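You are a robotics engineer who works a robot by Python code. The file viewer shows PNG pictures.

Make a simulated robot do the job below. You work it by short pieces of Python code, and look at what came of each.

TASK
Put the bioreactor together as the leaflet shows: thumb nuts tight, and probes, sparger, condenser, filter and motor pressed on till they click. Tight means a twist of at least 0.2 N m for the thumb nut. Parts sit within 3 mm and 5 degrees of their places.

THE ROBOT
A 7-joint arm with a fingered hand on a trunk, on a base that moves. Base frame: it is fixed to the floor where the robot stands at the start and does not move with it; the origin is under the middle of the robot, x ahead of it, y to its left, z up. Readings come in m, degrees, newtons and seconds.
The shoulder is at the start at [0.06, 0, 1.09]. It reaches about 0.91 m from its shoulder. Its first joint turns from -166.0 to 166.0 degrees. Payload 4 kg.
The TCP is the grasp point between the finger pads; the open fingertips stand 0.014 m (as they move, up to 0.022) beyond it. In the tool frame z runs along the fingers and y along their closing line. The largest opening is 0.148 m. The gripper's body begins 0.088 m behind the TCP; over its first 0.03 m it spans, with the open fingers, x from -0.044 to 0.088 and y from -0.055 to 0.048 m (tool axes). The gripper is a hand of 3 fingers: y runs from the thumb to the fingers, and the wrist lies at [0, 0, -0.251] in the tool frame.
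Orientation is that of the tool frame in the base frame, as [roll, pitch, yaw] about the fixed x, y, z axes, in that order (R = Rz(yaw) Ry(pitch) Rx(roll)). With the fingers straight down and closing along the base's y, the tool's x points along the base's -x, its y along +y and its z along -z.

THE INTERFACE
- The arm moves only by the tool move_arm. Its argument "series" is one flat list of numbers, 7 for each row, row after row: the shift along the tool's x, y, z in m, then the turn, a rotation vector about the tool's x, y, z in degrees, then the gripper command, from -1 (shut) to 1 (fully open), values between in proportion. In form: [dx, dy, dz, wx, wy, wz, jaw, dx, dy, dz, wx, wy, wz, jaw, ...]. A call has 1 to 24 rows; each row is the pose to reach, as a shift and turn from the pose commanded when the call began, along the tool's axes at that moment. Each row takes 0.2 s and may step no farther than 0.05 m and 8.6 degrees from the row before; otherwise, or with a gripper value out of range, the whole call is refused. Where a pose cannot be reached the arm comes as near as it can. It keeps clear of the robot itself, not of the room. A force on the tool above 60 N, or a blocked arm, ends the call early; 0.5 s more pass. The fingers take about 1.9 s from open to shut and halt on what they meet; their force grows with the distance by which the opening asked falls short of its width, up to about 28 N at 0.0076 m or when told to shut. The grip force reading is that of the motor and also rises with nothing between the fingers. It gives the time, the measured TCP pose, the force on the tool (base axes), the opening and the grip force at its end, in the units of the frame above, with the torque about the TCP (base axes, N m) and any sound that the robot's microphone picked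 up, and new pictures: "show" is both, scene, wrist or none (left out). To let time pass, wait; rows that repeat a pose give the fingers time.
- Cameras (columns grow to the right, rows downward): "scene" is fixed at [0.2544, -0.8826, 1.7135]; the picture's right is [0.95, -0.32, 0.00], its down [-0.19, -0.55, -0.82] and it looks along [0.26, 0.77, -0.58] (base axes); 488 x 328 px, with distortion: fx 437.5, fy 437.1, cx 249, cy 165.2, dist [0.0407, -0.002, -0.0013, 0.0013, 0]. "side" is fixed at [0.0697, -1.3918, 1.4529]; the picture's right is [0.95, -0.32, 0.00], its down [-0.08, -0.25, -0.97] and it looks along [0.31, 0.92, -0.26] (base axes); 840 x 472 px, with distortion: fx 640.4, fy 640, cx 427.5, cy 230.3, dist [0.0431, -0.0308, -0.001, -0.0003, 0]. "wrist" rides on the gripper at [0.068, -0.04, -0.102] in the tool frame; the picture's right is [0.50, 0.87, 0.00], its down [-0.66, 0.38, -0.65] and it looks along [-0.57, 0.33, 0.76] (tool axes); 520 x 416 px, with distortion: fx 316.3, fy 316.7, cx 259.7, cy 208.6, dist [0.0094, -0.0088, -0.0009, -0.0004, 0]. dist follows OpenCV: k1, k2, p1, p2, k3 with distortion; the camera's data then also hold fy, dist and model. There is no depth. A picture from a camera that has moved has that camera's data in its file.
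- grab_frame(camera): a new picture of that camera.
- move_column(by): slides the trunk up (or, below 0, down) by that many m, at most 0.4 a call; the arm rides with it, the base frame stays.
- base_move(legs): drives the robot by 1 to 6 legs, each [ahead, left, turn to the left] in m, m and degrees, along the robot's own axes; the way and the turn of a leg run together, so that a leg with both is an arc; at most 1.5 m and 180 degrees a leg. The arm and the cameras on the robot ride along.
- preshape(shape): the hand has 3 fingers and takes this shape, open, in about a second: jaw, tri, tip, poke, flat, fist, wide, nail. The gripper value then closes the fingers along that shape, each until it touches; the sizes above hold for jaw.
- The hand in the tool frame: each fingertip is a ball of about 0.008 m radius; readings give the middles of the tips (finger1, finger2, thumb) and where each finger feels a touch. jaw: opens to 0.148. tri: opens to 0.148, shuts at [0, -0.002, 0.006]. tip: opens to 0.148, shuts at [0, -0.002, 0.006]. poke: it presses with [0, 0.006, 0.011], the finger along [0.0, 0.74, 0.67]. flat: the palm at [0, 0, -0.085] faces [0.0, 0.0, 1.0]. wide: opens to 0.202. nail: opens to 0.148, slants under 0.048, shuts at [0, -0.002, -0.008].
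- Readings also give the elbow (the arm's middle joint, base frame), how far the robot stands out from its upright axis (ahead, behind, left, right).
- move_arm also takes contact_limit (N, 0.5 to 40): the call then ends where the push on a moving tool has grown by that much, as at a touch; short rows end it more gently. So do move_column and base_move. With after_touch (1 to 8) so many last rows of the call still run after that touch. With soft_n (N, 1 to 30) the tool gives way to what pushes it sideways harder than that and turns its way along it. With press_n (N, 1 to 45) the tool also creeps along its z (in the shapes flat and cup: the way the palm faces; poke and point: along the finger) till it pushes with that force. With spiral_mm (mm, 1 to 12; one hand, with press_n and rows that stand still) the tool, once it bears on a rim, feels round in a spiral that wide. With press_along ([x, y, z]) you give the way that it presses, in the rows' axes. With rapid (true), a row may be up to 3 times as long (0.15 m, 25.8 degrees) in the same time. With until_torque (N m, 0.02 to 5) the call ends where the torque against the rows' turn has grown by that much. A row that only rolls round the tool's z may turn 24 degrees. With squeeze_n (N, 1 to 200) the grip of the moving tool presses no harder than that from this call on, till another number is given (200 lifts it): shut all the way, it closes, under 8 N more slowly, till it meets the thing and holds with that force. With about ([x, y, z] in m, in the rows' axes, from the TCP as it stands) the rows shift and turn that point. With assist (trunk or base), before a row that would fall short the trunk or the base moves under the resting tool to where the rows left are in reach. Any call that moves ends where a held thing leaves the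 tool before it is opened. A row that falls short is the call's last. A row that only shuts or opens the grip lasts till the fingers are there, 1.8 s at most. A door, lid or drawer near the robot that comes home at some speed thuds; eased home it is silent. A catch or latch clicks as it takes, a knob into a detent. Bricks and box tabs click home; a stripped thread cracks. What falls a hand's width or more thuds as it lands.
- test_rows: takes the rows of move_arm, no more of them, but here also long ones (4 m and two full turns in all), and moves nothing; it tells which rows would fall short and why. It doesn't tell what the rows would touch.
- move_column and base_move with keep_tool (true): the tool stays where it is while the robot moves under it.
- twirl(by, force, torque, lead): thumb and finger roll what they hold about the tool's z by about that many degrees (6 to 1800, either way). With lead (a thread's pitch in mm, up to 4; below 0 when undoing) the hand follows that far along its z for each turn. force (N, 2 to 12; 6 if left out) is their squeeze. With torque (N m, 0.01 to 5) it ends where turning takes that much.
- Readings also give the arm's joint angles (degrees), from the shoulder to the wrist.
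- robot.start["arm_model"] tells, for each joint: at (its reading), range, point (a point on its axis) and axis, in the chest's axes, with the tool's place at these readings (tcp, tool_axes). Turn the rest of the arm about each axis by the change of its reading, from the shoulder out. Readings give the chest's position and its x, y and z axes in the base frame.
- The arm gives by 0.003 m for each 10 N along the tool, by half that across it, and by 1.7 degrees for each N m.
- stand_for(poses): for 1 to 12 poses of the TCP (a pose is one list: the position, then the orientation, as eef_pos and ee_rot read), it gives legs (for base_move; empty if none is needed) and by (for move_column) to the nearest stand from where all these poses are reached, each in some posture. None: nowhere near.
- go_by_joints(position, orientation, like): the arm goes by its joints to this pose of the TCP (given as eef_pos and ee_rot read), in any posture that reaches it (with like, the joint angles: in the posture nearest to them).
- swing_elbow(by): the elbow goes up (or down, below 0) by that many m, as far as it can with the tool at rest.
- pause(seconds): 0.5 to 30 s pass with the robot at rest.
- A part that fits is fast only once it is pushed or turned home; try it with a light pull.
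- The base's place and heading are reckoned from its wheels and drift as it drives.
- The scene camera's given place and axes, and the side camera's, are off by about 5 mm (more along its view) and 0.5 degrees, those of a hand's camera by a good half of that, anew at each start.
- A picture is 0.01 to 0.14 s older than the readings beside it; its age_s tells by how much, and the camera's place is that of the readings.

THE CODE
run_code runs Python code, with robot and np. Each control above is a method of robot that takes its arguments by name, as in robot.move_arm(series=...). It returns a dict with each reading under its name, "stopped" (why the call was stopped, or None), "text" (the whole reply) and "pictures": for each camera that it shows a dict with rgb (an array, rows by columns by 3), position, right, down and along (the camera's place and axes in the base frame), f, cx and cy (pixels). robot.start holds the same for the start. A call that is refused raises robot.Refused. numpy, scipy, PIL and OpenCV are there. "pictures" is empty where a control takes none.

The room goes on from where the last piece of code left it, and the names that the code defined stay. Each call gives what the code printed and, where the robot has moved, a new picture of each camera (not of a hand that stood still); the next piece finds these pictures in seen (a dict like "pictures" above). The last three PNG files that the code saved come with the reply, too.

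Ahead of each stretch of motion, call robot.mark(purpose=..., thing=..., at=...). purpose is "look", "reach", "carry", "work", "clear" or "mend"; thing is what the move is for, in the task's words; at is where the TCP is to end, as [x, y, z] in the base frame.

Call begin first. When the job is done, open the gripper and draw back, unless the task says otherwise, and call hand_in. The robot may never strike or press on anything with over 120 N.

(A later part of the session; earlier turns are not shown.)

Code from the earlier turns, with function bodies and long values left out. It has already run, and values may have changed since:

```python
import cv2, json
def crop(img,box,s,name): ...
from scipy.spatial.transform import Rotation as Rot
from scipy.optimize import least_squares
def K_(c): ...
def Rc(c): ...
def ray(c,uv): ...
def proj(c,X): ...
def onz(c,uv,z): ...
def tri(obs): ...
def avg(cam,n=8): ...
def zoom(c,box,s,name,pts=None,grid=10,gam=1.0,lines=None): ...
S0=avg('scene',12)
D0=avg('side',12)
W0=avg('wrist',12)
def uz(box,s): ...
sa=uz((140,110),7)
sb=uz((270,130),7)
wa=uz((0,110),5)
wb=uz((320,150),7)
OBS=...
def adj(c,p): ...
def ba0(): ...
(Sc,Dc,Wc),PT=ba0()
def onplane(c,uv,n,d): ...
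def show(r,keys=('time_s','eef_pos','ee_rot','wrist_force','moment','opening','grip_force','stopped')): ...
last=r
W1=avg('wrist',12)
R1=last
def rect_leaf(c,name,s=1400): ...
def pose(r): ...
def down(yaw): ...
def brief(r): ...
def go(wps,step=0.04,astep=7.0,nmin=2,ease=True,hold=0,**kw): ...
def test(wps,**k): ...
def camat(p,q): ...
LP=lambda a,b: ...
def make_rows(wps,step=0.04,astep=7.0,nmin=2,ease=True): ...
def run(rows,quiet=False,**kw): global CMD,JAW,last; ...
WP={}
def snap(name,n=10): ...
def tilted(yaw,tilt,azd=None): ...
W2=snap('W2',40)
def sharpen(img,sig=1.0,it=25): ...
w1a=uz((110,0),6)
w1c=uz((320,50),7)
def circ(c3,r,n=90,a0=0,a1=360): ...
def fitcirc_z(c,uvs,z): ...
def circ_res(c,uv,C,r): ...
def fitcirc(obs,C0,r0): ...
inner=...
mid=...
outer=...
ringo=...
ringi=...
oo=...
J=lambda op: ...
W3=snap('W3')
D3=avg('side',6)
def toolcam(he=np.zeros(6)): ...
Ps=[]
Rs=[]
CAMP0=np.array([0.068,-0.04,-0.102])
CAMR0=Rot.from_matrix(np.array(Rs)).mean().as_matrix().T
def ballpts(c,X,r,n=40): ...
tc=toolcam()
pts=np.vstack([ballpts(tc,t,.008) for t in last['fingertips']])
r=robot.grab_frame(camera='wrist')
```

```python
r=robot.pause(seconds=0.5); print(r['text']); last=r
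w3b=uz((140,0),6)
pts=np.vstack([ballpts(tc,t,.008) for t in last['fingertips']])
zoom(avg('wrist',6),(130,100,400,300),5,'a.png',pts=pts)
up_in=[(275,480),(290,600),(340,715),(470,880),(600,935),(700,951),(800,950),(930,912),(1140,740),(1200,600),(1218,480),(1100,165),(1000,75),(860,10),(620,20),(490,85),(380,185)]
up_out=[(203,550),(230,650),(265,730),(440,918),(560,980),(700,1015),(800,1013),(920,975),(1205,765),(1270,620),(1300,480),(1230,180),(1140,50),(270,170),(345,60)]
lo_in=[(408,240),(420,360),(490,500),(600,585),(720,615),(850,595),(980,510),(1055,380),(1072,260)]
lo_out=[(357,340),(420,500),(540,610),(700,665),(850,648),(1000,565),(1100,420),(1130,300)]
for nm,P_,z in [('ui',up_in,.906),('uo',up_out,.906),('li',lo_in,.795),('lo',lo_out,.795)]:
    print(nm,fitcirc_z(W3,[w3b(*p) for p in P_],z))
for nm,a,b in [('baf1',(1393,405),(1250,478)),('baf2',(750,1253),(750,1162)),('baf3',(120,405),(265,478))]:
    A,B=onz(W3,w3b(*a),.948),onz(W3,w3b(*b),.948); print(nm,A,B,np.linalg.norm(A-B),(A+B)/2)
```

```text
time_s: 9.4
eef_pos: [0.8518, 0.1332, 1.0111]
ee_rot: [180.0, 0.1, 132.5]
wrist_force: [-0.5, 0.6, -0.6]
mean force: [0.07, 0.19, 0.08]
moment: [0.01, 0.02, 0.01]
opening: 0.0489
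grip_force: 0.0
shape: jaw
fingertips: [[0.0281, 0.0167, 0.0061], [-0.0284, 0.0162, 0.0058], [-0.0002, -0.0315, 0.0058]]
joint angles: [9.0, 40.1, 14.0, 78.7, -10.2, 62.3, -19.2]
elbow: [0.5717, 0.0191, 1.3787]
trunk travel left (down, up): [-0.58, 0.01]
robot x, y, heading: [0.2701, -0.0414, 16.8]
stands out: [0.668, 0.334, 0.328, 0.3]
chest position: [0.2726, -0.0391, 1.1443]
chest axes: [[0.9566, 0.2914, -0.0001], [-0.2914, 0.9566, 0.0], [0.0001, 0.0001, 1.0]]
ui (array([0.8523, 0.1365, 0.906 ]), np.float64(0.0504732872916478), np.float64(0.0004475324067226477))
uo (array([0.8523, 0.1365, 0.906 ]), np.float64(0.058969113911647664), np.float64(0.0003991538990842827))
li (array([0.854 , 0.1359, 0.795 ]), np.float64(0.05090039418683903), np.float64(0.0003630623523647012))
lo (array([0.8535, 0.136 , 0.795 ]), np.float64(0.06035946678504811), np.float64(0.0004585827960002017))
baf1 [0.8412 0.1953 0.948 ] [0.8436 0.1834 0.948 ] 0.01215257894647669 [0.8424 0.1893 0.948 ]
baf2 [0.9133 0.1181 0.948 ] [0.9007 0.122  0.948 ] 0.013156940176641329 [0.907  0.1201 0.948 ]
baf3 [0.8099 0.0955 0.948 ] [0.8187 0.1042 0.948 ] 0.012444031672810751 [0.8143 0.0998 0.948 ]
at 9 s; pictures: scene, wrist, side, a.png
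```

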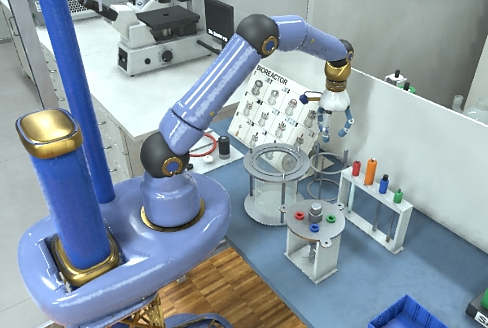

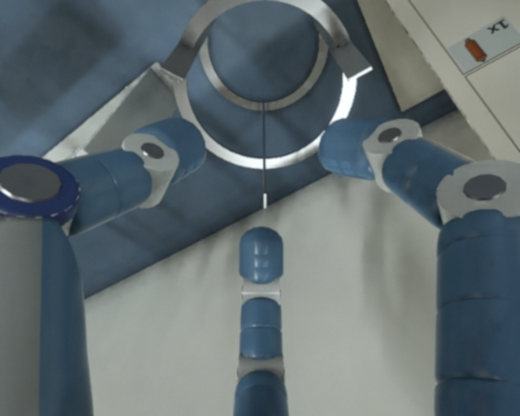

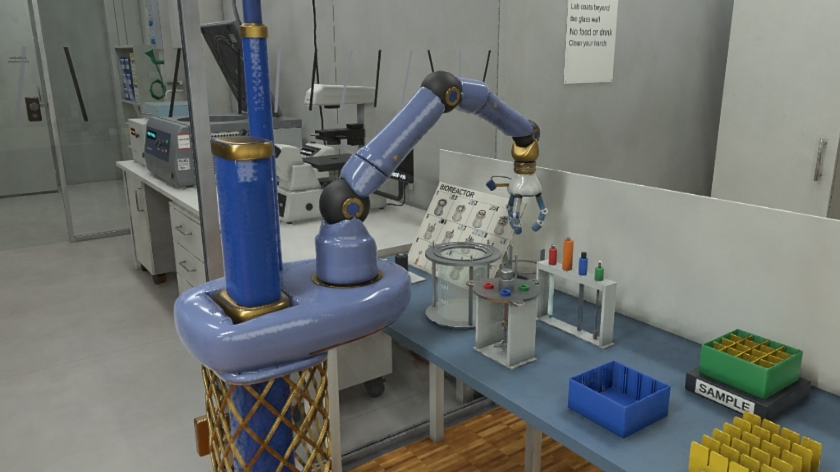

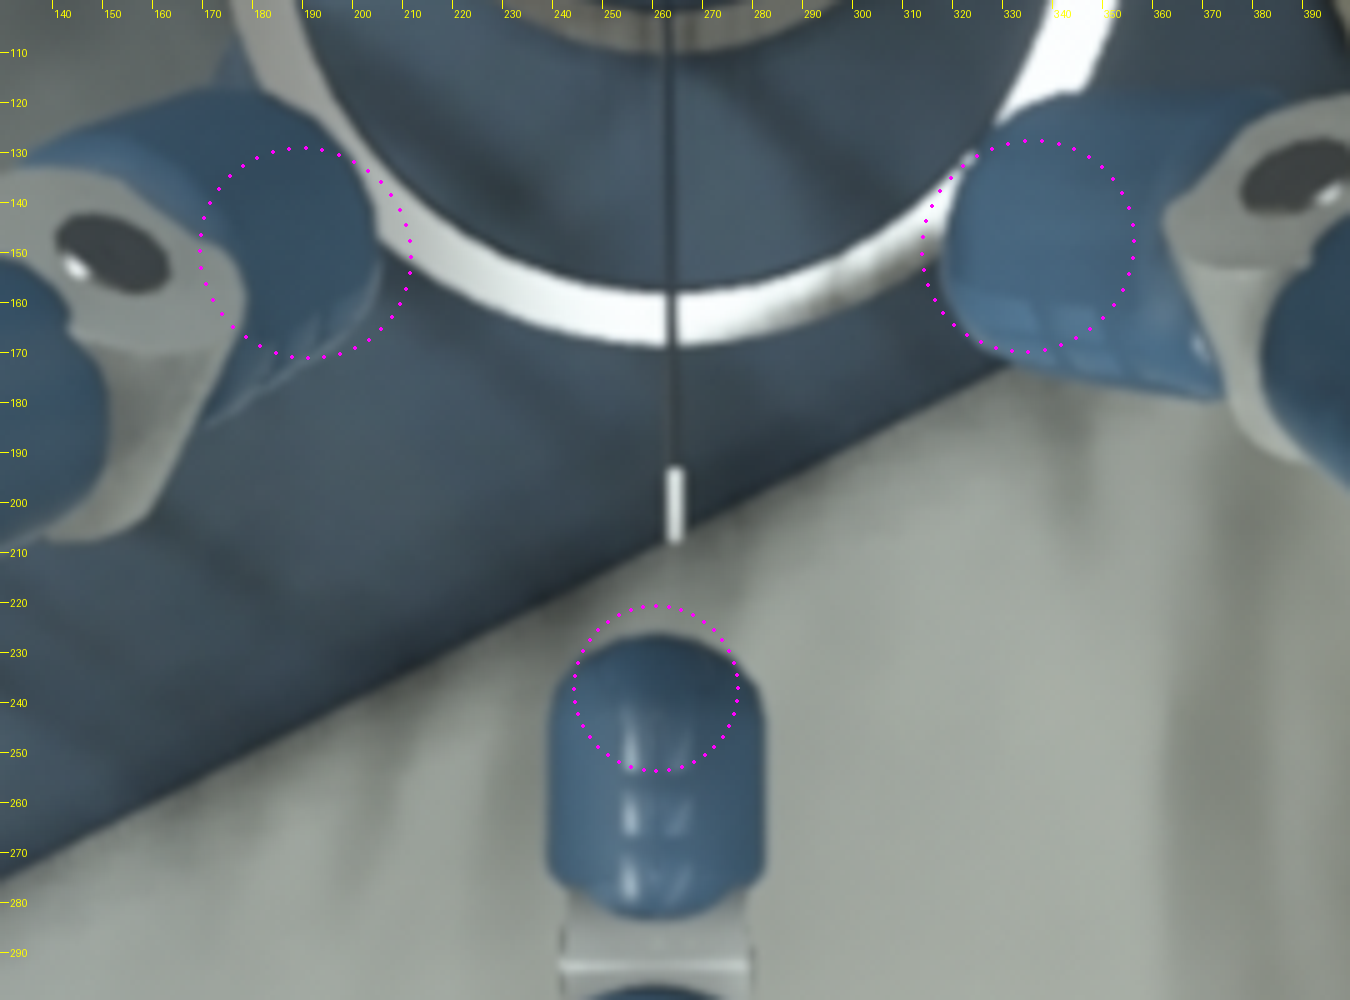

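```python
def toolpose(c,usecmd=True):
    """best tool pose for a wrist picture: mean of picture pose, reading and commanded pose"""
    qp=Rot.from_matrix(Rc(c).T@CAMR0); pp=np.array(c['position'])-qp.apply(CAMP0)
    ps=[pp,c['meas'][0]]; qs=[qp,c['meas'][1]]
    if usecmd and c.get('cmd') is not None: ps.append(c['cmd'][0]); qs.append(c['cmd'][1])
    return np.mean(ps,0),Rot.concatenate(qs).mean()
W0['meas']=pose(robot.start); W1['meas']=pose(R1); WP['W0']=W0; WP['W1']=W1
HE=np.zeros(6)
def wcam(c,he=None,d=np.zeros(6),tp=None):
    he=HE if he is None else he
    if tp is None:
        if 'tp' not in c: c['tp']=toolpose(c)
        tp=c['tp']
    p,q=tp; p=p+d[:3]; Q=Rot.from_rotvec(d[3:]).as_matrix()@q.as_matrix()
    R=CAMR0@Rot.from_rotvec(he[3:]).as_matrix().T@Q.T
    o=dict(c); o['position']=p+Q@(CAMP0+he[:3]); o['right'],o['down'],o['along']=R; return o
# observations: PO[name]=[(pic,uv)], CO[name]=[(pic,[uv..])]
nm={id(S0):'S',id(D0):'D',id(W0):'W0'}
PO={k:[(nm[id(c)],uv) for c,uv in o] for k,o in OBS.items()}
for k,uv in dict(studA_top=w1a(366,300),studB_top=w1a(1111,718),baf1=w1a(454,1238),baf2=w1a(111,1215),baf3=w1a(234,975),nut1=w1c(811,392),nut2=w1c(1014,497),motor_top=w1c(449,940),tray_near=w1c(779,114),tray_right=w1c(108,865),tray_far=w1c(731,1199)).items(): PO[k].append(('W1',uv))
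for k,uv in dict(baf1=w3b(1321,441),baf2=w3b(750,1207),baf3=w3b(192,441)).items(): PO[k].append(('W3',uv))
nm2={id(Sc):'S',id(Wc):'W0',id(W1):'W1'}
CO={k:[(nm2[id(c)],u) for c,u in o] for k,o in dict(v_in=inner,v_mid=mid,v_out=outer,c_out=ringo,c_in=ringi,oring=oo).items()}
CO['c_out'].append(('W3',[w3b(*p) for p in up_out])); CO['c_in'].append(('W3',[w3b(*p) for p in up_in]))
CO['v_in']=[o for o in CO['v_in']]
CP=dict(v_in=[.663,.111,.97,.061],v_mid=[.663,.111,.97,.073],v_out=[.663,.111,.967,.1],c_out=[.853,.136,.906,.059],c_in=[.853,.136,.906,.051],oring=[.513,.527,.809,.069])
_und={}
def und(c,uvs): 
    return cv2.undistortPoints(np.array(uvs,float).reshape(-1,1,2),K_(c),np.array(c['dist'],float))[:,0]
def cres(c,xy,C,r):
    R=np.array([c['right'],c['down'],c['along']]); o=c['position']; d=np.c_[xy,np.ones(len(xy))]@R
    X=o+d*((C[2]-o[2])/d[:,2])[:,None]; e=X-C; e/=np.linalg.norm(e,axis=1)[:,None]; P=C+r*e; T=np.c_[-e[:,1],e[:,0],0*e[:,0]]
    a=(P-o)@R.T; a=a[:,:2]/a[:,2:]; b=(P+1e-4*T-o)@R.T; b=b[:,:2]/b[:,2:]; t=b-a; t/=np.linalg.norm(t,axis=1)[:,None]; g=xy-a
    return (g[:,0]*t[:,1]-g[:,1]*t[:,0])*c['f']
for c in (S0,D0): c['right'],c['down'],c['along']=Rc(c)
CAM={}; DP={}
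def BA(extra=None,verbose=True):
    global HE
    pics=sorted({p for o in list(PO.values())+list(CO.values()) for p,_ in o}); raw=lambda n:{'S':S0,'D':D0}.get(n) or WP[n]
    pn=list(PO); cn=list(CO)
    pu={k:[(p,und(raw(p),[uv])[0]) for p,uv in PO[k]] for k in pn}; cu={k:[(p,und(raw(p),u)) for p,u in CO[k]] for k in cn}
    def cams(x): return {n:(adj(raw(n),x[6+6*i:12+6*i]) if n in 'SD' else wcam(raw(n),x[:6],x[6+6*i:12+6*i])) for i,n in enumerate(pics)}
    o1=6+6*len(pics); o2=o1+3*len(pn)
    def res(x):
        cs=cams(x); r=[x[:3]/.003,x[3:6]/np.radians(.3)]
        for i,n in enumerate(pics):
            s=[.007]*3+[np.radians(.6)]*3 if n in 'SD' else ([.005,.005,.001,.003,.003,.008] if n=='W0' else [.0005]*3+[np.radians(.12)]*3)
            r.append(x[6+6*i:12+6*i]/s)
        npri=sum(len(a) for a in r); q=[]
        Rm={n:np.array([c['right'],c['down'],c['along']]) for n,c in cs.items()}
        for i,k in enumerate(pn):
            X=x[o1+3*i:o1+3*i+3]
            for p,xy in pu[k]:
                y=Rm[p]@(X-cs[p]['position']); q.append((y[:2]/y[2]-xy)*cs[p]['f']/.5)
        for i,k in enumerate(cn):
            C=x[o2+4*i:o2+4*i+4]
            for p,xy in cu[k]: q.append(cres(cs[p],xy,C[:3],C[3])/(.7*np.sqrt(max(1,len(xy)/10))))
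        q=np.concatenate(q); q=np.sign(q)*np.sqrt(8*(np.sqrt(1+q*q/4)-1))
        if extra: r.append(extra(dict(zip(pn,x[o1:o2].reshape(-1,3))),dict(zip(cn,x[o2:].reshape(-1,4))),x[:6]))
        return np.concatenate(r+[q])
    for k in pn:
        if k not in PT: PT[k]=tri([(CAM.get(p) or wcam(raw(p)),uv) for p,uv in PO[k]])[0]
    x0=np.r_[HE,np.concatenate([DP.get(n,np.zeros(6)) for n in pics]),np.concatenate([PT[k] for k in pn]),np.concatenate([CP[k] for k in cn])]
    s=least_squares(res,x0,x_scale=.002,max_nfev=25); x=s.x; HE=x[:6]; CAM.update(cams(x))
    for i,n in enumerate(pics): DP[n]=x[6+6*i:12+6*i]
    PT.update(dict(zip(pn,x[o1:o2].reshape(-1,3)))); CP.update(dict(zip(cn,x[o2:].reshape(-1,4))))
    sd=np.sqrt(np.diag(np.linalg.pinv(s.jac.T@s.jac)))
    print('rms',np.sqrt(np.mean(s.fun**2)).round(2),'HE mm',(HE[:3]*1e3).round(1),'+-',(sd[:3]*1e3).round(1),'deg',np.degrees(HE[3:]).round(2))
    if verbose:
        for n in pics: print(n,(DP[n][:3]*1e3).round(1),np.degrees(DP[n][3:]).round(2))
    return dict(zip(pn,sd[o1:o2].reshape(-1,3))),dict(zip(cn,sd[o2:].reshape(-1,4)))
sp,sc=BA()
for k in CP: print(k,CP[k],(sc[k]*1e3).round(1))
for k in PT: print(k,PT[k],(sp[k]*1e3).round(1))
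C=CP['v_in'][:3]
for z in (.795,.80,.805):
    print(z,[np.linalg.norm((onz(CAM['W1'],w1a(*p),z)-C)[:2]).round(4) for p in [(750,628),(520,450),(600,575),(900,570)]],[np.linalg.norm((onz(CAM['W1'],w1a(*p),z)-C)[:2]).round(4) for p in [(760,738),(480,600),(930,690)]])
```

```text
rms 0.61 HE mm [-3.2 -0.   2. ] +- [1.5 1.5 2.8] deg [ 0.22  0.1  -0.33]
D [-3.3  1.3  6.4] [ 0.1   0.35 -0.04]
S [-3.   3.4  4.6] [-0.2   0.46  0.16]
W0 [-1.9 -2.7 -0.2] [ 0.08  0.04 -0.04]
W1 [ 0.   0.1 -0. ] [-0.06 -0.03  0.04]
W3 [ 0.  -0.1  0. ] [0.   0.01 0.02]
v_in [0.6658 0.1107 0.9649 0.0616] [1.4 1.4 3.2 0.4]
v_mid [0.6688 0.1124 0.9624 0.0737] [1.5 1.4 3.3 0.4]
v_out [0.6674 0.1116 0.9642 0.1004] [1.4 1.4 3.2 0.5]
c_out [0.8555 0.1328 0.8988 0.0605] [1.4 1.5 3.4 0.4]
c_in [0.8555 0.1328 0.8986 0.0517] [1.4 1.5 3.4 0.4]
oring [0.5121 0.5265 0.8022 0.0698] [2.5 4.1 4.9 0.6]
tray_near [0.4266 0.3329 0.792 ] [2.  2.7 4.2]
tray_right [0.6628 0.406  0.7921] [2.3 3.1 4.3]
tray_far [0.5843 0.6646 0.791 ] [3.1 6.1 5.8]
nut1 [0.4506 0.3937 0.8082] [2.1 3.  4.3]
nut2 [0.4234 0.4567 0.8079] [2.3 3.4 4.5]
nut3 [0.3952 0.5397 0.8072] [2.7 5.4 5.4]
motor_top [0.5902 0.4291 0.8738] [2.2 3.2 4.2]
filter_top [0.522  0.4094 0.8234] [2.4 3.7 4.5]
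studA_top [0.6561 0.0245 0.9811] [1.4 1.2 3.2]
studB_top [0.6078 0.1753 0.9816] [1.6 1.6 3.3]
studC_top [0.7494 0.1365 0.9824] [2.5 1.9 3.5]
port_red [ 0.6372 -0.1241  0.9591] [1.5 1.3 3.1]
port_blue [ 0.6533 -0.1791  0.9604] [2.4 3.7 3.8]
port_green [ 0.7089 -0.1594  0.9573] [2.6 3.8 3.9]
ear1 [ 0.6134 -0.0775  0.9516] [1.5 1.3 3.1]
ear2 [ 0.7595 -0.1171  0.9495] [1.7 1.4 3.1]
ear3 [ 0.6606 -0.2284  0.9505] [2.4 3.5 3.8]
hub_top [ 0.672  -0.1439  0.9948] [2.5 3.9 3.8]
red_top [ 0.8686 -0.0034  0.9952] [1.9 1.6 3.2]
red_bot [ 0.8701 -0.0038  0.7967] [2.  1.8 3.6]
orange_top [ 0.8856 -0.0486  1.0279] [3.5 4.8 4. ]
blue_top [ 0.902  -0.0941  0.9988] [3.5 4.5 4. ]
green_top [ 0.9092 -0.1518  0.9931] [3.4 4.1 4. ]
baf1 [0.8436 0.1862 0.9456] [1.6 1.7 3.4]
baf2 [0.9076 0.1175 0.9465] [1.6 1.6 3.3]
baf3 [0.8158 0.0965 0.9469] [1.3 1.4 3.2]
stand_c1 [ 0.615  -0.0912  0.789 ] [1.6 1.6 3.5]
stand_c2 [ 0.6547 -0.2183  0.7903] [2.5 3.6 4.3]
stand_c3 [ 0.7299 -0.1934  0.7907] [2.7 3.7 4.3]
leaf_tl [0.7925 0.6409 1.0509] [3.7 5.5 4.1]
leaf_tr [0.9174 0.2432 1.0503] [2.5 2.4 3.4]
leaf_bl [0.6518 0.6028 0.7881] [4.5 7.9 7. ]
0.795 [np.float64(0.0659), np.float64(0.0657), np.float64(0.0674), np.float64(0.0646)] [np.float64(0.1008), np.float64(0.0997), np.float64(0.0997)]
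0.8 [np.float64(0.0638), np.float64(0.0644), np.float64(0.0655), np.float64(0.0632)] [np.float64(0.0984), np.float64(0.0976), np.float64(0.0977)]
0.805 [np.float64(0.0618), np.float64(0.0631), np.float64(0.0635), np.float64(0.0618)] [np.float64(0.096), np.float64(0.0956), np.float64(0.0958)]
at 9 s; pictures: none, as the robot has not moved
```

```python
robot.mark(purpose='reach',thing='baffle cage',at=[.8545,.134,.946])
go([([.854,.1335,.99],down(132.8),J(.125)),([.8545,.134,.955],down(132.9),J(.134))],step=.012,hold=2)
print(last['fingertips'])
W4=snap('W4'); 
pts=np.vstack([ballpts(toolcam(HE),t,.008) for t in last['fingertips']])
zoom(W4,(0,0,520,416),3,'a.png',grid=20,pts=pts)
D4=avg('side',6); zoom(D4,(470,150,580,290),7,'b.png')
```

```text
time_s: 11.8 | eef_pos: [0.8555, 0.1335, 0.9562] | ee_rot: [180.0, 0.1, 132.5] | wrist_force: [0.2, 0.1, 0.2] | mean force: [0.16, 0.18, -0.04] | moment: [0.04, -0.02, 0.03] | opening: 0.1326 | grip_force: 0.0 | joint angles: [8.6, 44.8, 13.0, 80.5, -11.1, 55.9, -18.7] | joints allow a turn about the tool's z of: [230.0, -180.0]
   meas-cmd mm [ 1.  -0.5  1.2] deg [-0.07 -0.07 -0.4 ]
[[0.0649, 0.0371, 0.0064], [-0.065, 0.0369, 0.0059], [0.0007, -0.0753, 0.006]]
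at 12 s; pictures: scene, wrist, side, a.png, b.png
```

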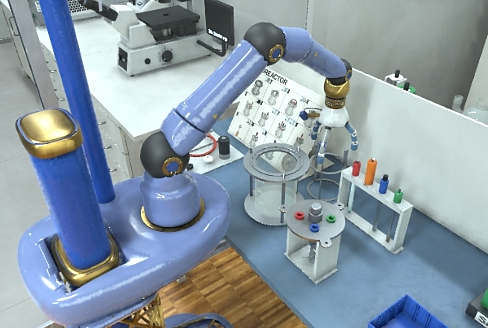

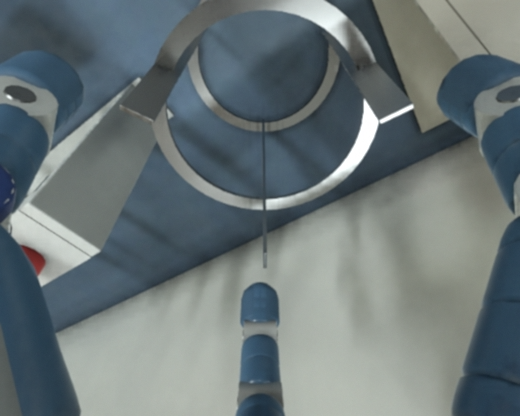

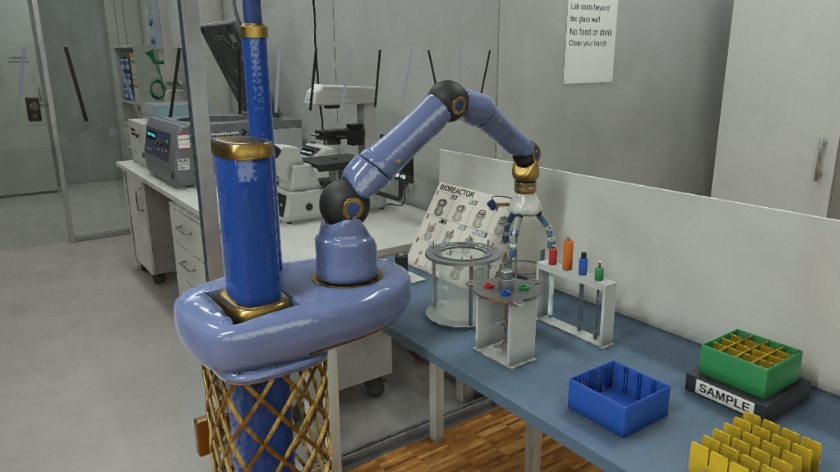

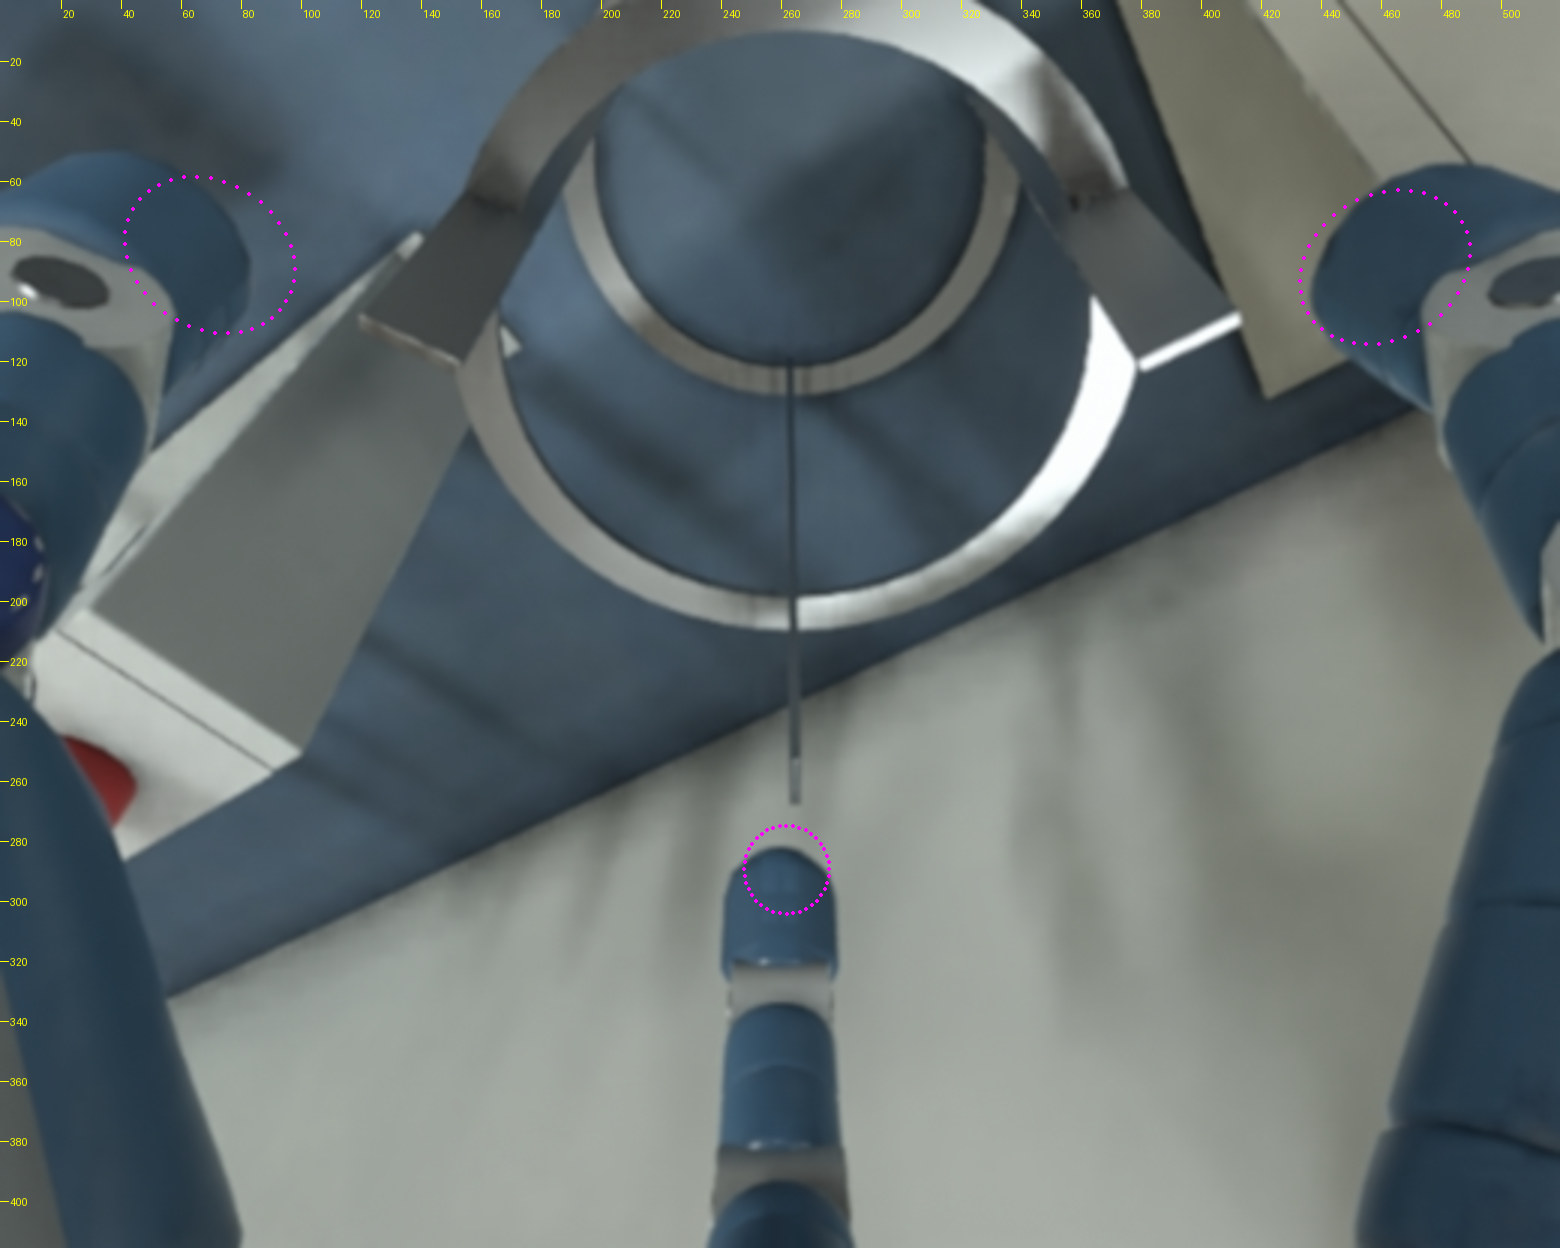

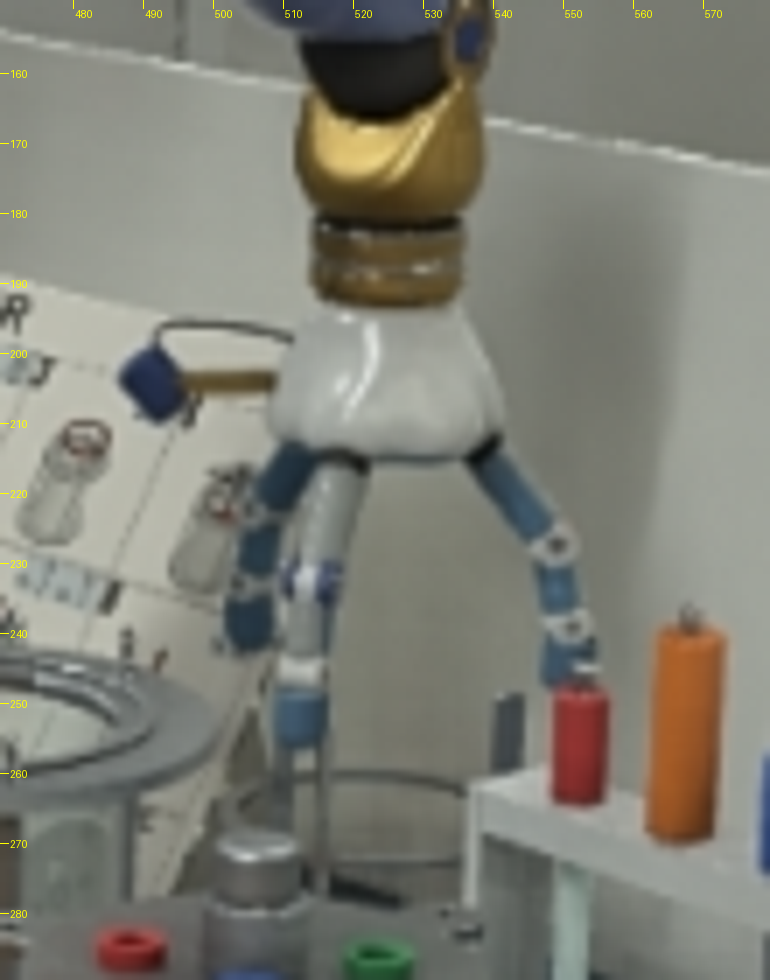

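```python
f3=uz((0,0),3)
for k,uv in dict(baf1=f3(1190,342),baf2=f3(795,781),baf3=f3(411,341)).items(): PO[k].append(('W4',uv))
CO['c_in'].append(('W4',[f3(*p) for p in [(500,350),(520,440),(580,520),(680,578),(780,596),(900,578),(1000,512),(1070,420),(1091,330),(1000,105),(900,47),(790,30),(680,52),(600,105)]]))
CO['c_out'].append(('W4',[f3(*p) for p in [(470,425),(530,525),(620,590),(720,623),(830,628),(940,598),(1040,530),(1110,435),(1100,130),(1020,30),(500,118),(570,30)]]))
def he_con(P,C,he):
    c=toolcam(he); r=[]
    r.append((proj(c,[-0.065,0.0369,0.006])[0,0]-260.0)/.7)
    r.append((proj(c,[-0.0284,0.0162,0.006])[0,0]-260.6)/.7)
    r.append((proj(c,[-0.05*.866,0.025,-0.075])[0,0]-260.3)/1.2)
    a=proj(c,[[0.0649-.006,0.0371-.0035,0.006],[0.0007,-0.0753+.007,0.006]]); r.append((a[:,0].mean()-260.0)/1.2)
    r.append((C['c_in'][2]-C['c_out'][2])/.0005)
    return np.array(r)
sp,sc=BA(he_con)
for k in CP: print(k,CP[k],(sc[k]*1e3).round(1))
B=np.array([PT[k] for k in ('baf1','baf2','baf3')]); Cc=B.mean(0); print(B,Cc,np.degrees(np.arctan2(*(B-Cc)[:,1::-1].T))%120)
St=np.array([PT[k] for k in ('studA_top','studB_top','studC_top')]); print(St,np.degrees(np.arctan2(*(St-CP['v_out'][:3])[:,1::-1].T)),np.linalg.norm((St-CP['v_out'][:3])[:,:2],axis=1))
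print(W4['tp'][0],W4['cmd'][0],W4['tp'][1].as_euler('xyz',degrees=True))
```

```text
rms 0.64 HE mm [-2.6  1.2  1.9] +- [1.  0.9 2.8] deg [ 0.12  0.1  -0.25]
D [-5.7 -0.2  5.7] [ 0.17  0.39 -0.09]
S [-4.6  2.4  4.9] [-0.13  0.5   0.11]
W0 [-2.4 -2.7 -0.2] [ 0.06  0.05 -0.  ]
W1 [0.2 0.1 0.1] [-0.06 -0.09  0.05]
W3 [-0.4  0.3 -0.2] [0.04 0.09 0.01]
W4 [ 0.3 -0.3  0.1] [ 0.03 -0.07  0.02]
v_in [0.6654 0.1124 0.9645 0.0617] [1.3 0.8 3.1 0.3]
v_mid [0.6684 0.1142 0.9621 0.0739] [1.4 0.8 3.2 0.4]
v_out [0.667  0.1134 0.9638 0.1007] [1.3 0.8 3.1 0.5]
c_out [0.856  0.1346 0.8977 0.0608] [1.2 0.6 3.1 0.4]
c_in [0.8559 0.1348 0.8976 0.052 ] [1.2 0.6 3.1 0.3]
oring [0.5119 0.5299 0.8018 0.07  ] [2.3 3.5 4.6 0.6]
[[0.8441 0.1882 0.9451]
 [0.9082 0.1191 0.9457]
 [0.816  0.0982 0.9462]] [0.8561 0.1352 0.9457] [102.7343 102.8913 102.6819]
[[0.6556 0.026  0.9805]
 [0.6074 0.1771 0.9813]
 [0.7494 0.1382 0.9819]] [-97.4598 133.1012  16.7791] [0.0881 0.0873 0.0861]
[0.8552 0.1336 0.9554] [0.8545 0.134  0.955 ] [-179.9991    0.0669  132.69  ]
at 12 s; pictures: none, as the robot has not moved
```

```python
def shut(sq,n=1,**kw):
    return run([[0,0,0,0,0,0,-1]]*n,squeeze_n=sq,**kw)
go([([.8552,.1354,.9445],down(132.9),J(.128))],step=.006)
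r=shut(10,2); print(r['fingertips'])
W5=snap('W5',4)
```

```text
time_s: 12.7 | eef_pos: [0.8558, 0.1349, 0.947] | ee_rot: [180.0, 0.1, 132.5] | wrist_force: [-1.1, -0.6, -0.3] | moment: [-0.04, -0.01, 0.03] | opening: 0.1251 | grip_force: 0.1 | touch: [[0.0514, 0.0289, 0.0065], [-0.0518, 0.0285, 0.0066], [0.0003, -0.0617, 0.0067]] | joint angles: [8.5, 45.8, 12.8, 80.6, -11.3, 54.8, -18.6] | joints allow a turn about the tool's z of: [230.0, -180.0]
   meas-cmd mm [ 0.6 -0.5  2.5] deg [-0.07 -0.07 -0.4 ]
time_s: 14.3 | eef_pos: [0.8559, 0.135, 0.9468] | ee_rot: [180.0, 0.1, 132.5] | wrist_force: [-0.3, 1.0, 0.1] | mean force: [-0.06, -0.04, 0.17] | moment: [0.0, -0.01, 0.01] | opening: 0.0758 | grip_force: 0.1 | joint angles: [8.4, 45.8, 12.8, 80.6, -11.3, 54.8, -18.6] | joints allow a turn about the tool's z of: [230.0, -180.0] | stopped in row 2: the held thing left the tool; the commanded pose is now the measured one
   meas-cmd mm [ 0.7 -0.4  2.3] deg [-0.07 -0.07 -0.4 ]
   (CMD reset)
[[0.0355, 0.0206, 0.0061], [-0.0352, 0.0206, 0.0067], [0.0002, -0.052, 0.0059]]
at 17 s; pictures: scene, wrist, side
```

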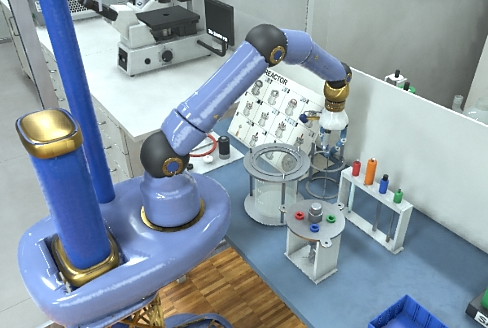

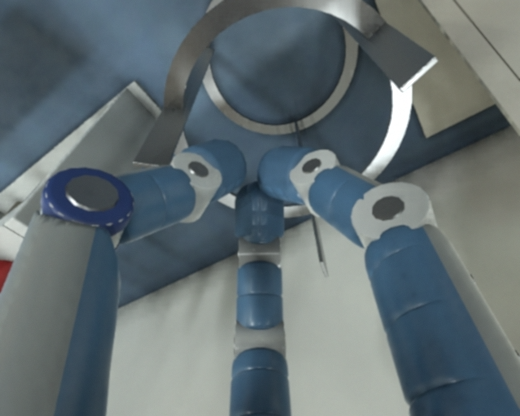

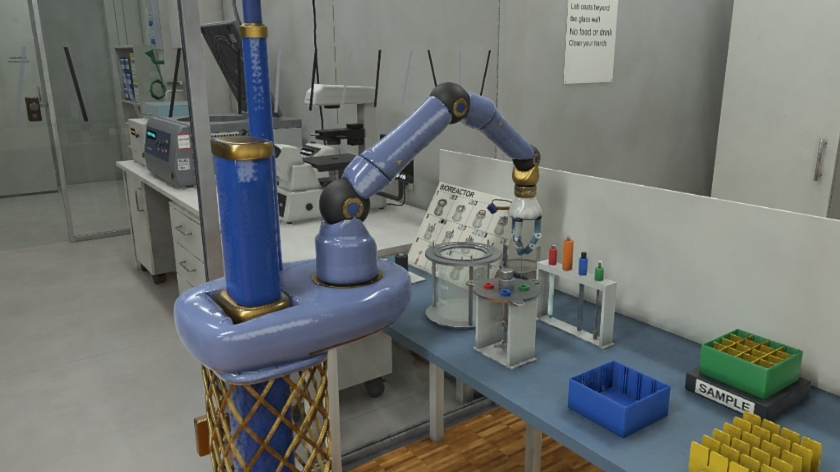

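```python
r=robot.pause(seconds=0.5); last=r; brief(r); print(r['fingertips'])
W5=snap('W5',8); D5=avg('side',8); S5=avg('scene',8)
zoom(W5,(0,0,520,416),3,'a.png',grid=20); zoom(D5,(480,180,570,280),12,'b.png'); zoom(S5,(295,90,365,205),10,'c.png')
```

```text
time_s: 17.1 | eef_pos: [0.8559, 0.135, 0.9468] | ee_rot: [180.0, 0.1, 132.5] | wrist_force: [-0.3, -0.2, -1.1] | mean force: [0.03, -0.01, -0.28] | moment: [-0.01, 0.01, -0.02] | opening: 0.0002 | grip_force: 0.6 | joint angles: [8.4, 45.8, 12.8, 80.6, -11.3, 54.8, -18.6]
[[0.0072, 0.003, 0.0077], [-0.007, 0.0032, 0.0076], [-0.0002, -0.0102, 0.0062]]
at 17 s; pictures: scene, wrist, side, a.png, b.png, c.png
```

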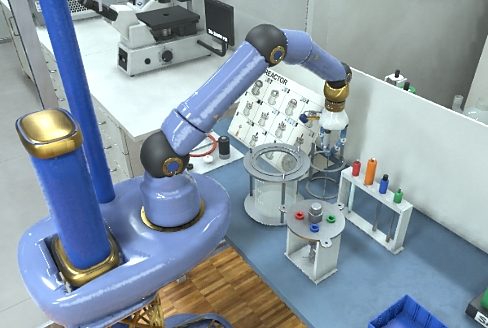

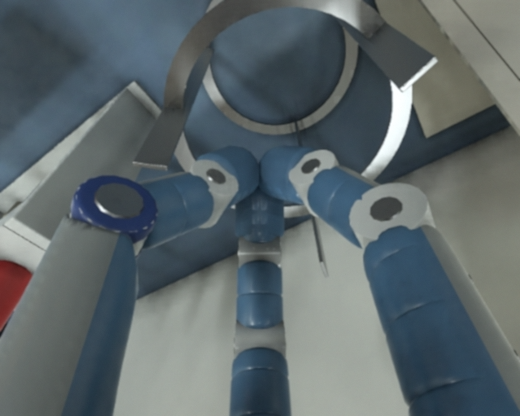

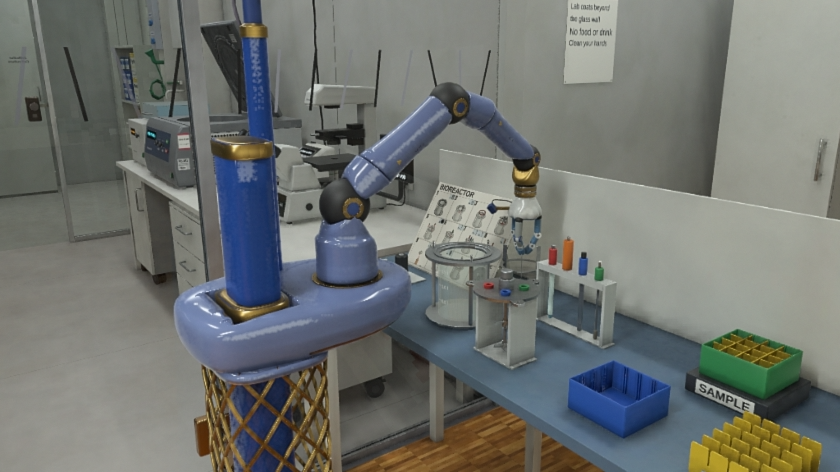

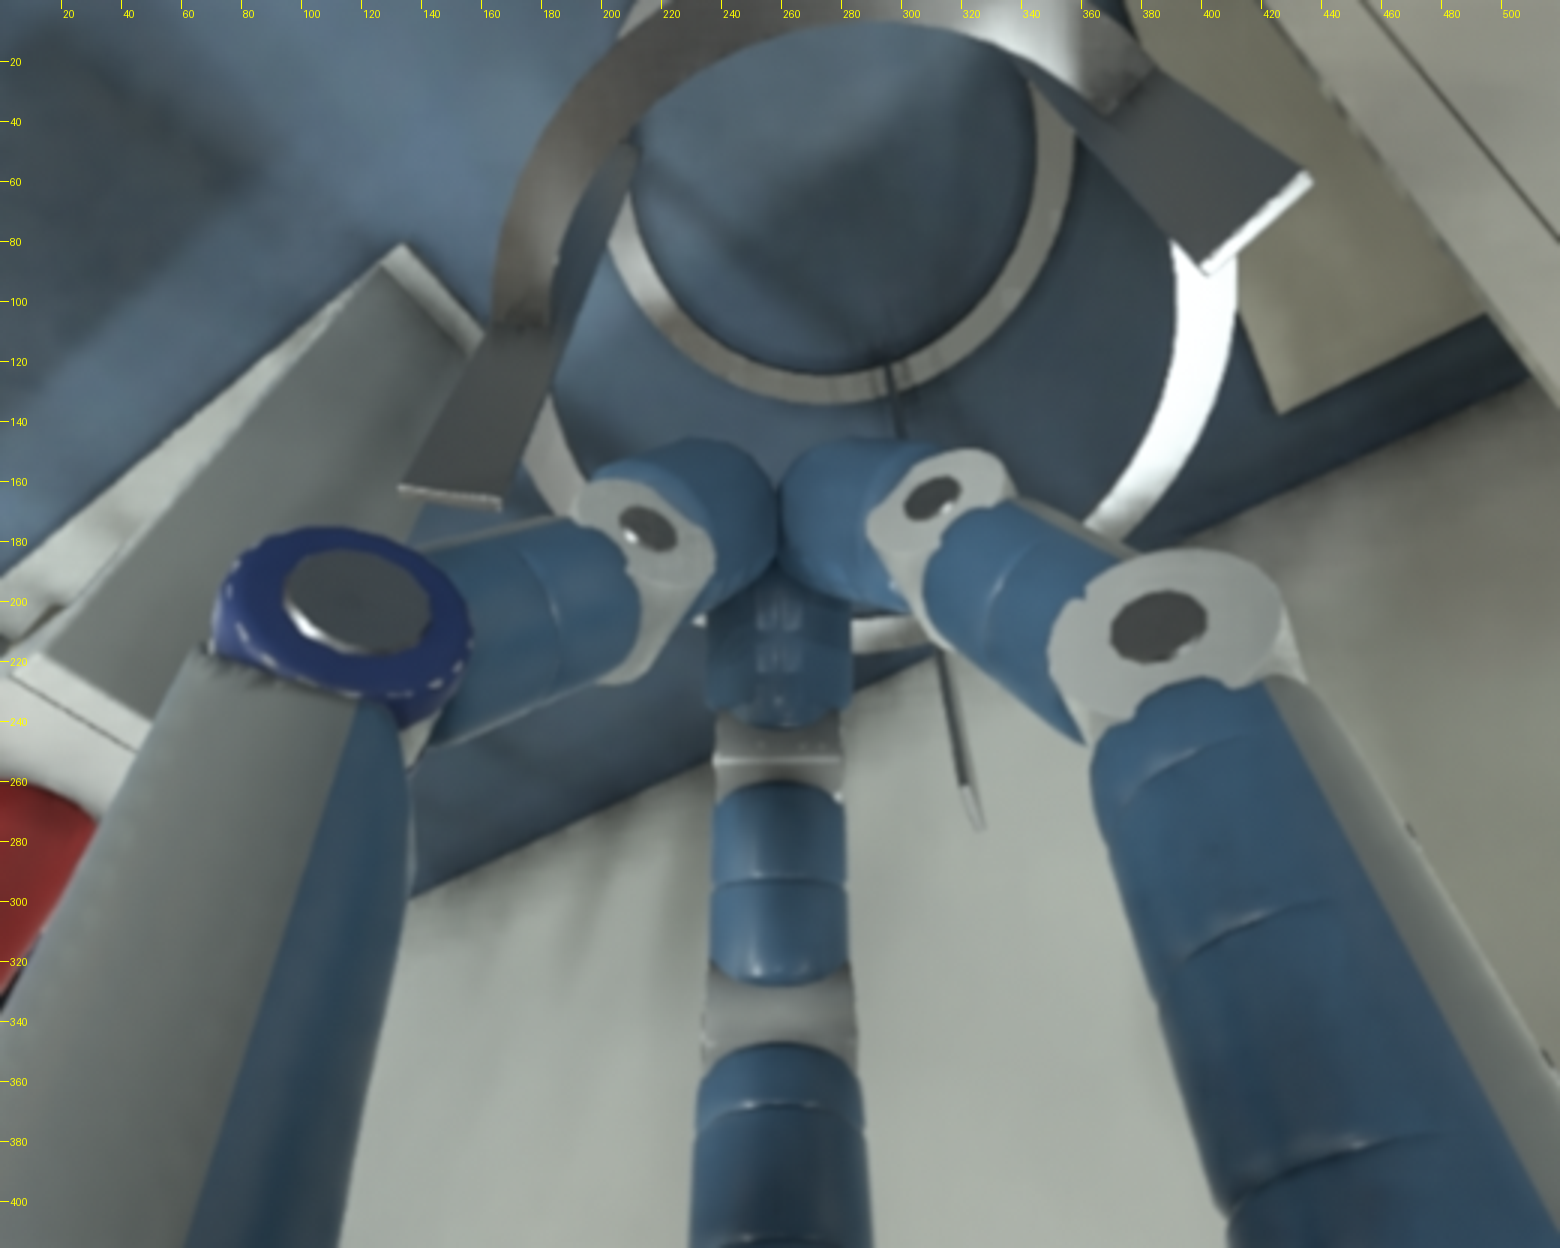

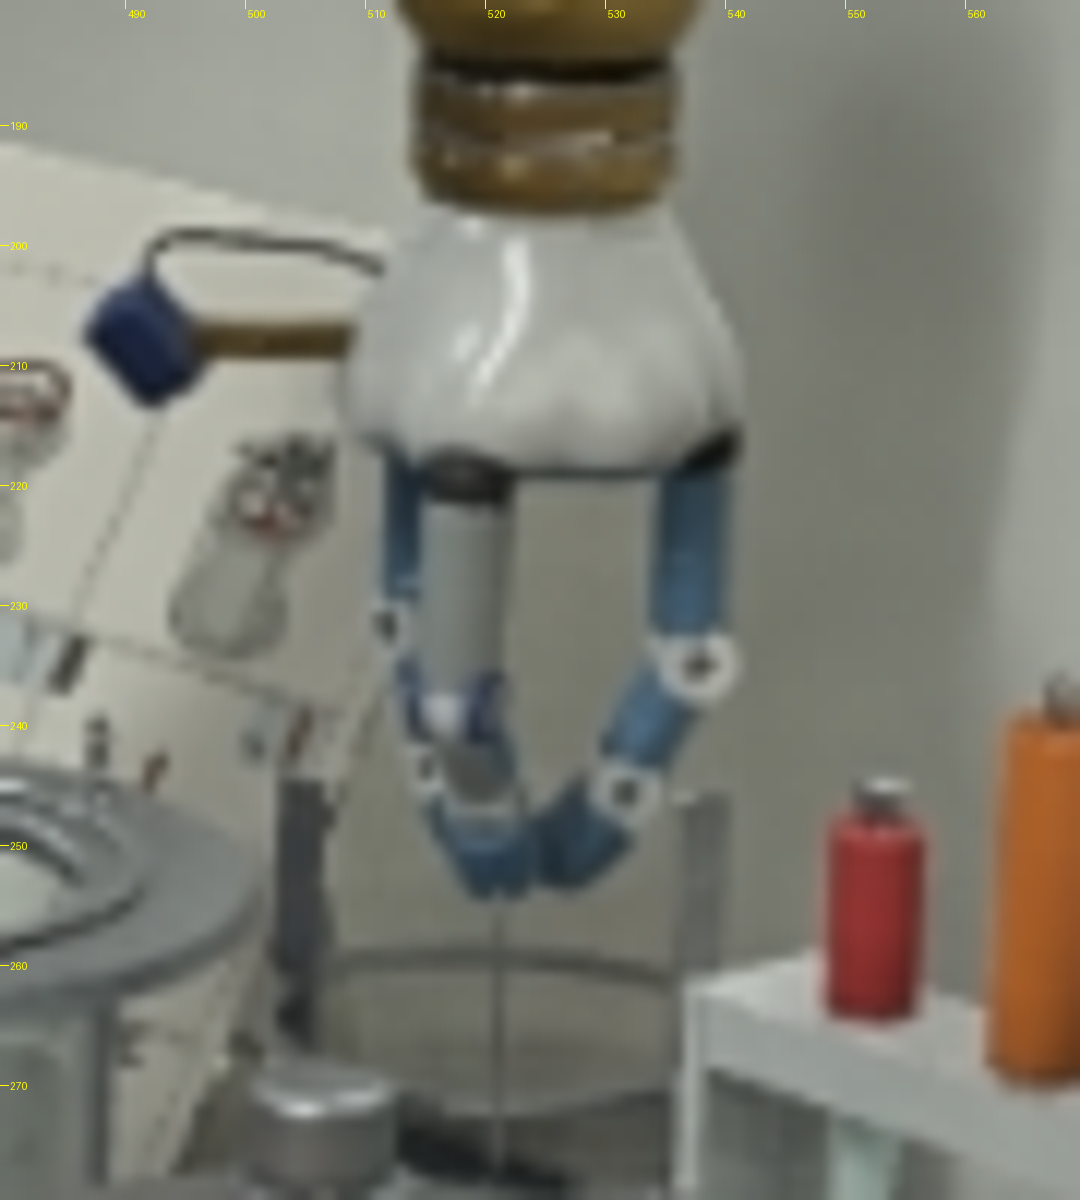

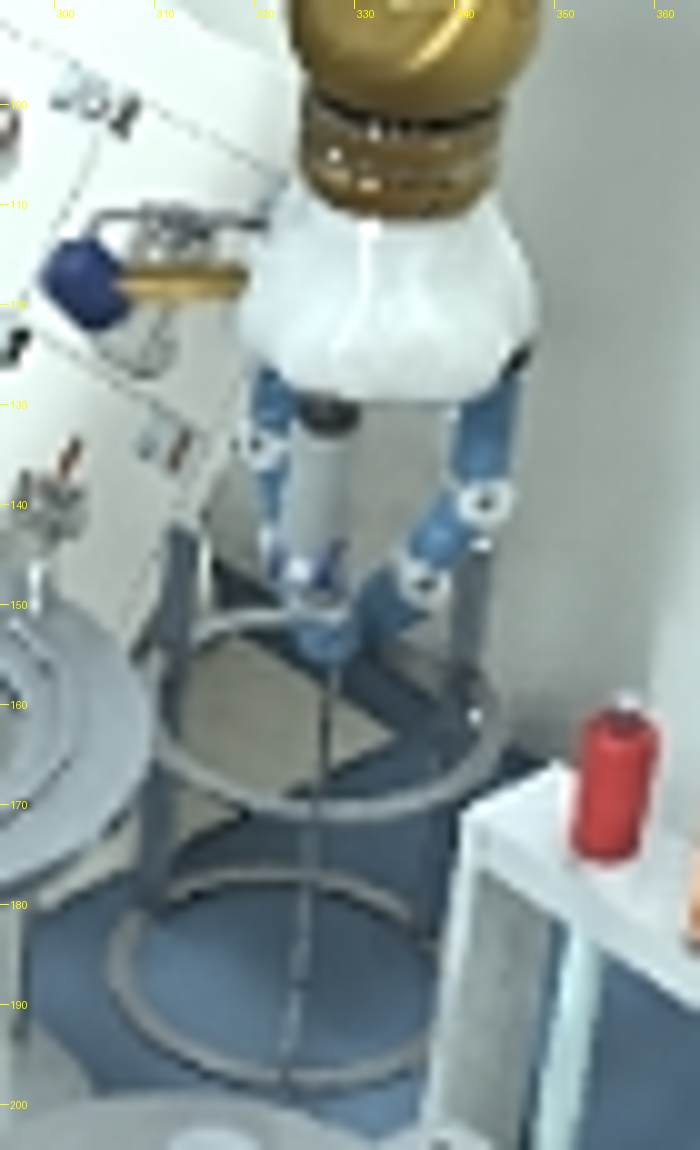

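```python
# freeze old cage observations under other names; fit new pose with the known sizes
c5=wcam(W5)
ri=[f3(*p) for p in [(551,310),(560,250),(600,165),(660,95),(760,42),(880,22),(980,40),(1177,290),(1168,380),(1140,460),(1090,522),(880,621),(560,420),(585,475)]]
ro=[f3(*p) for p in [(492,310),(505,220),(560,110),(650,15),(1236,290),(1225,390),(1190,470),(1130,540),(880,650),(530,470)]]
zc=CP['c_in'][2]
print(fitcirc_z(c5,ri,zc),fitcirc_z(c5,ro,zc))
zt=np.mean([PT[k][2] for k in ('baf1','baf2','baf3')])
Bn=np.array([onz(c5,f3(*p),zt) for p in [(1256,223),(972,807),(450,496)]]); Cn=Bn.mean(0); print(Bn,Cn,np.degrees(np.arctan2(*(Bn-Cn)[:,1::-1].T))%120,np.linalg.norm(Bn-Cn,axis=1))
tc=toolcam(HE)
def injoint(uv,az,side):
    e=np.array([np.cos(np.radians(az)),np.sin(np.radians(az)),0]); n=np.array([-e[1],e[0],0]); n*=np.sign(n@CAMP0)
    X=onplane(tc,uv,n,side); return round(X@e,4),round(X[2],4)
print('thumb',injoint(f3(358,600),-90,.0115),injoint(f3(648,528),-90,.0095))
print('f1',injoint(f3(1160,626),30,.0105),injoint(f3(932,498),30,.0095))
print('op .049 thumb',injoint((26,182),-90,.0115),injoint((152,150.3),-90,.0095),'f1',injoint((484,188),30,.0105),injoint((388,135.5),30,.0095))
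```

```text
(array([0.8576, 0.1476, 0.8976]), np.float64(0.05236148549795611), np.float64(0.0004102046264892664)) (array([0.8576, 0.1481, 0.8976]), np.float64(0.06137158655070545), np.float64(0.0005264784099281534))
[[0.8278 0.1936 0.9457]
 [0.9127 0.15   0.9457]
 [0.8327 0.0982 0.9457]] [0.8577 0.1473 0.9457] [2.8415 2.8776 2.9623] [0.0551 0.055  0.0551]
thumb (np.float64(0.0435), np.float64(-0.0456)) (np.float64(0.0222), np.float64(-0.0184))
f1 (np.float64(0.039), np.float64(-0.0446)) (np.float64(0.0235), np.float64(-0.0135))
op .049 thumb (np.float64(0.0597), np.float64(-0.0503)) (np.float64(0.0421), np.float64(-0.0202)) f1 (np.float64(0.0574), np.float64(-0.049)) (np.float64(0.0478), np.float64(-0.0161))
at 17 s; pictures: none, as the robot has not moved
```

```python
p5,q5=W5['tp']
def intool(c): 
    o=dict(c); o['position']=q5.inv().apply(c['position']-p5); o['right'],o['down'],o['along']=q5.inv().apply(Rc(c)); return o
Dt,St_=intool(CAM['D']),intool(CAM['S'])
dz=uz((480,180),12); sz=uz((295,90),10)
e=np.array([np.cos(np.radians(150)),np.sin(np.radians(150)),0]); n=np.array([-e[1],e[0],0]); n*=np.sign(n@Dt['position'])
for c,uv,s in [(Dt,dz(698,665),.01),(Dt,dz(626,793),.01),(Dt,dz(560,860),0),(St_,sz(485,503),.01),(St_,sz(423,584),.01),(Dt,dz(152,408),0),(Dt,dz(145,340),0),(Dt,dz(600,477),0.03),(Dt,dz(745,400),0)]:
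    X=onplane(c,uv,n,s); print(round(X@e,4),round(X[2],4))
pts=np.vstack([ballpts(Dt,t,.008,16) for t in last['fingertips']]+[proj(Dt,[CAMP0+HE[:3]])]+[proj(Dt,[[0,0,z] for z in (-.15,-.1,-.085,-.05,0)])])
zoom(D5,(480,180,570,280),12,'b.png',pts=pts)
```

```text
0.0375 -0.043
0.0221 -0.0128
0.0092 0.0061
0.0375 -0.0437
0.0216 -0.0142
-0.087 -0.1027
-0.0888 -0.1186
0.01 -0.0926
0.048 -0.1025
at 17 s; pictures: b.png
```

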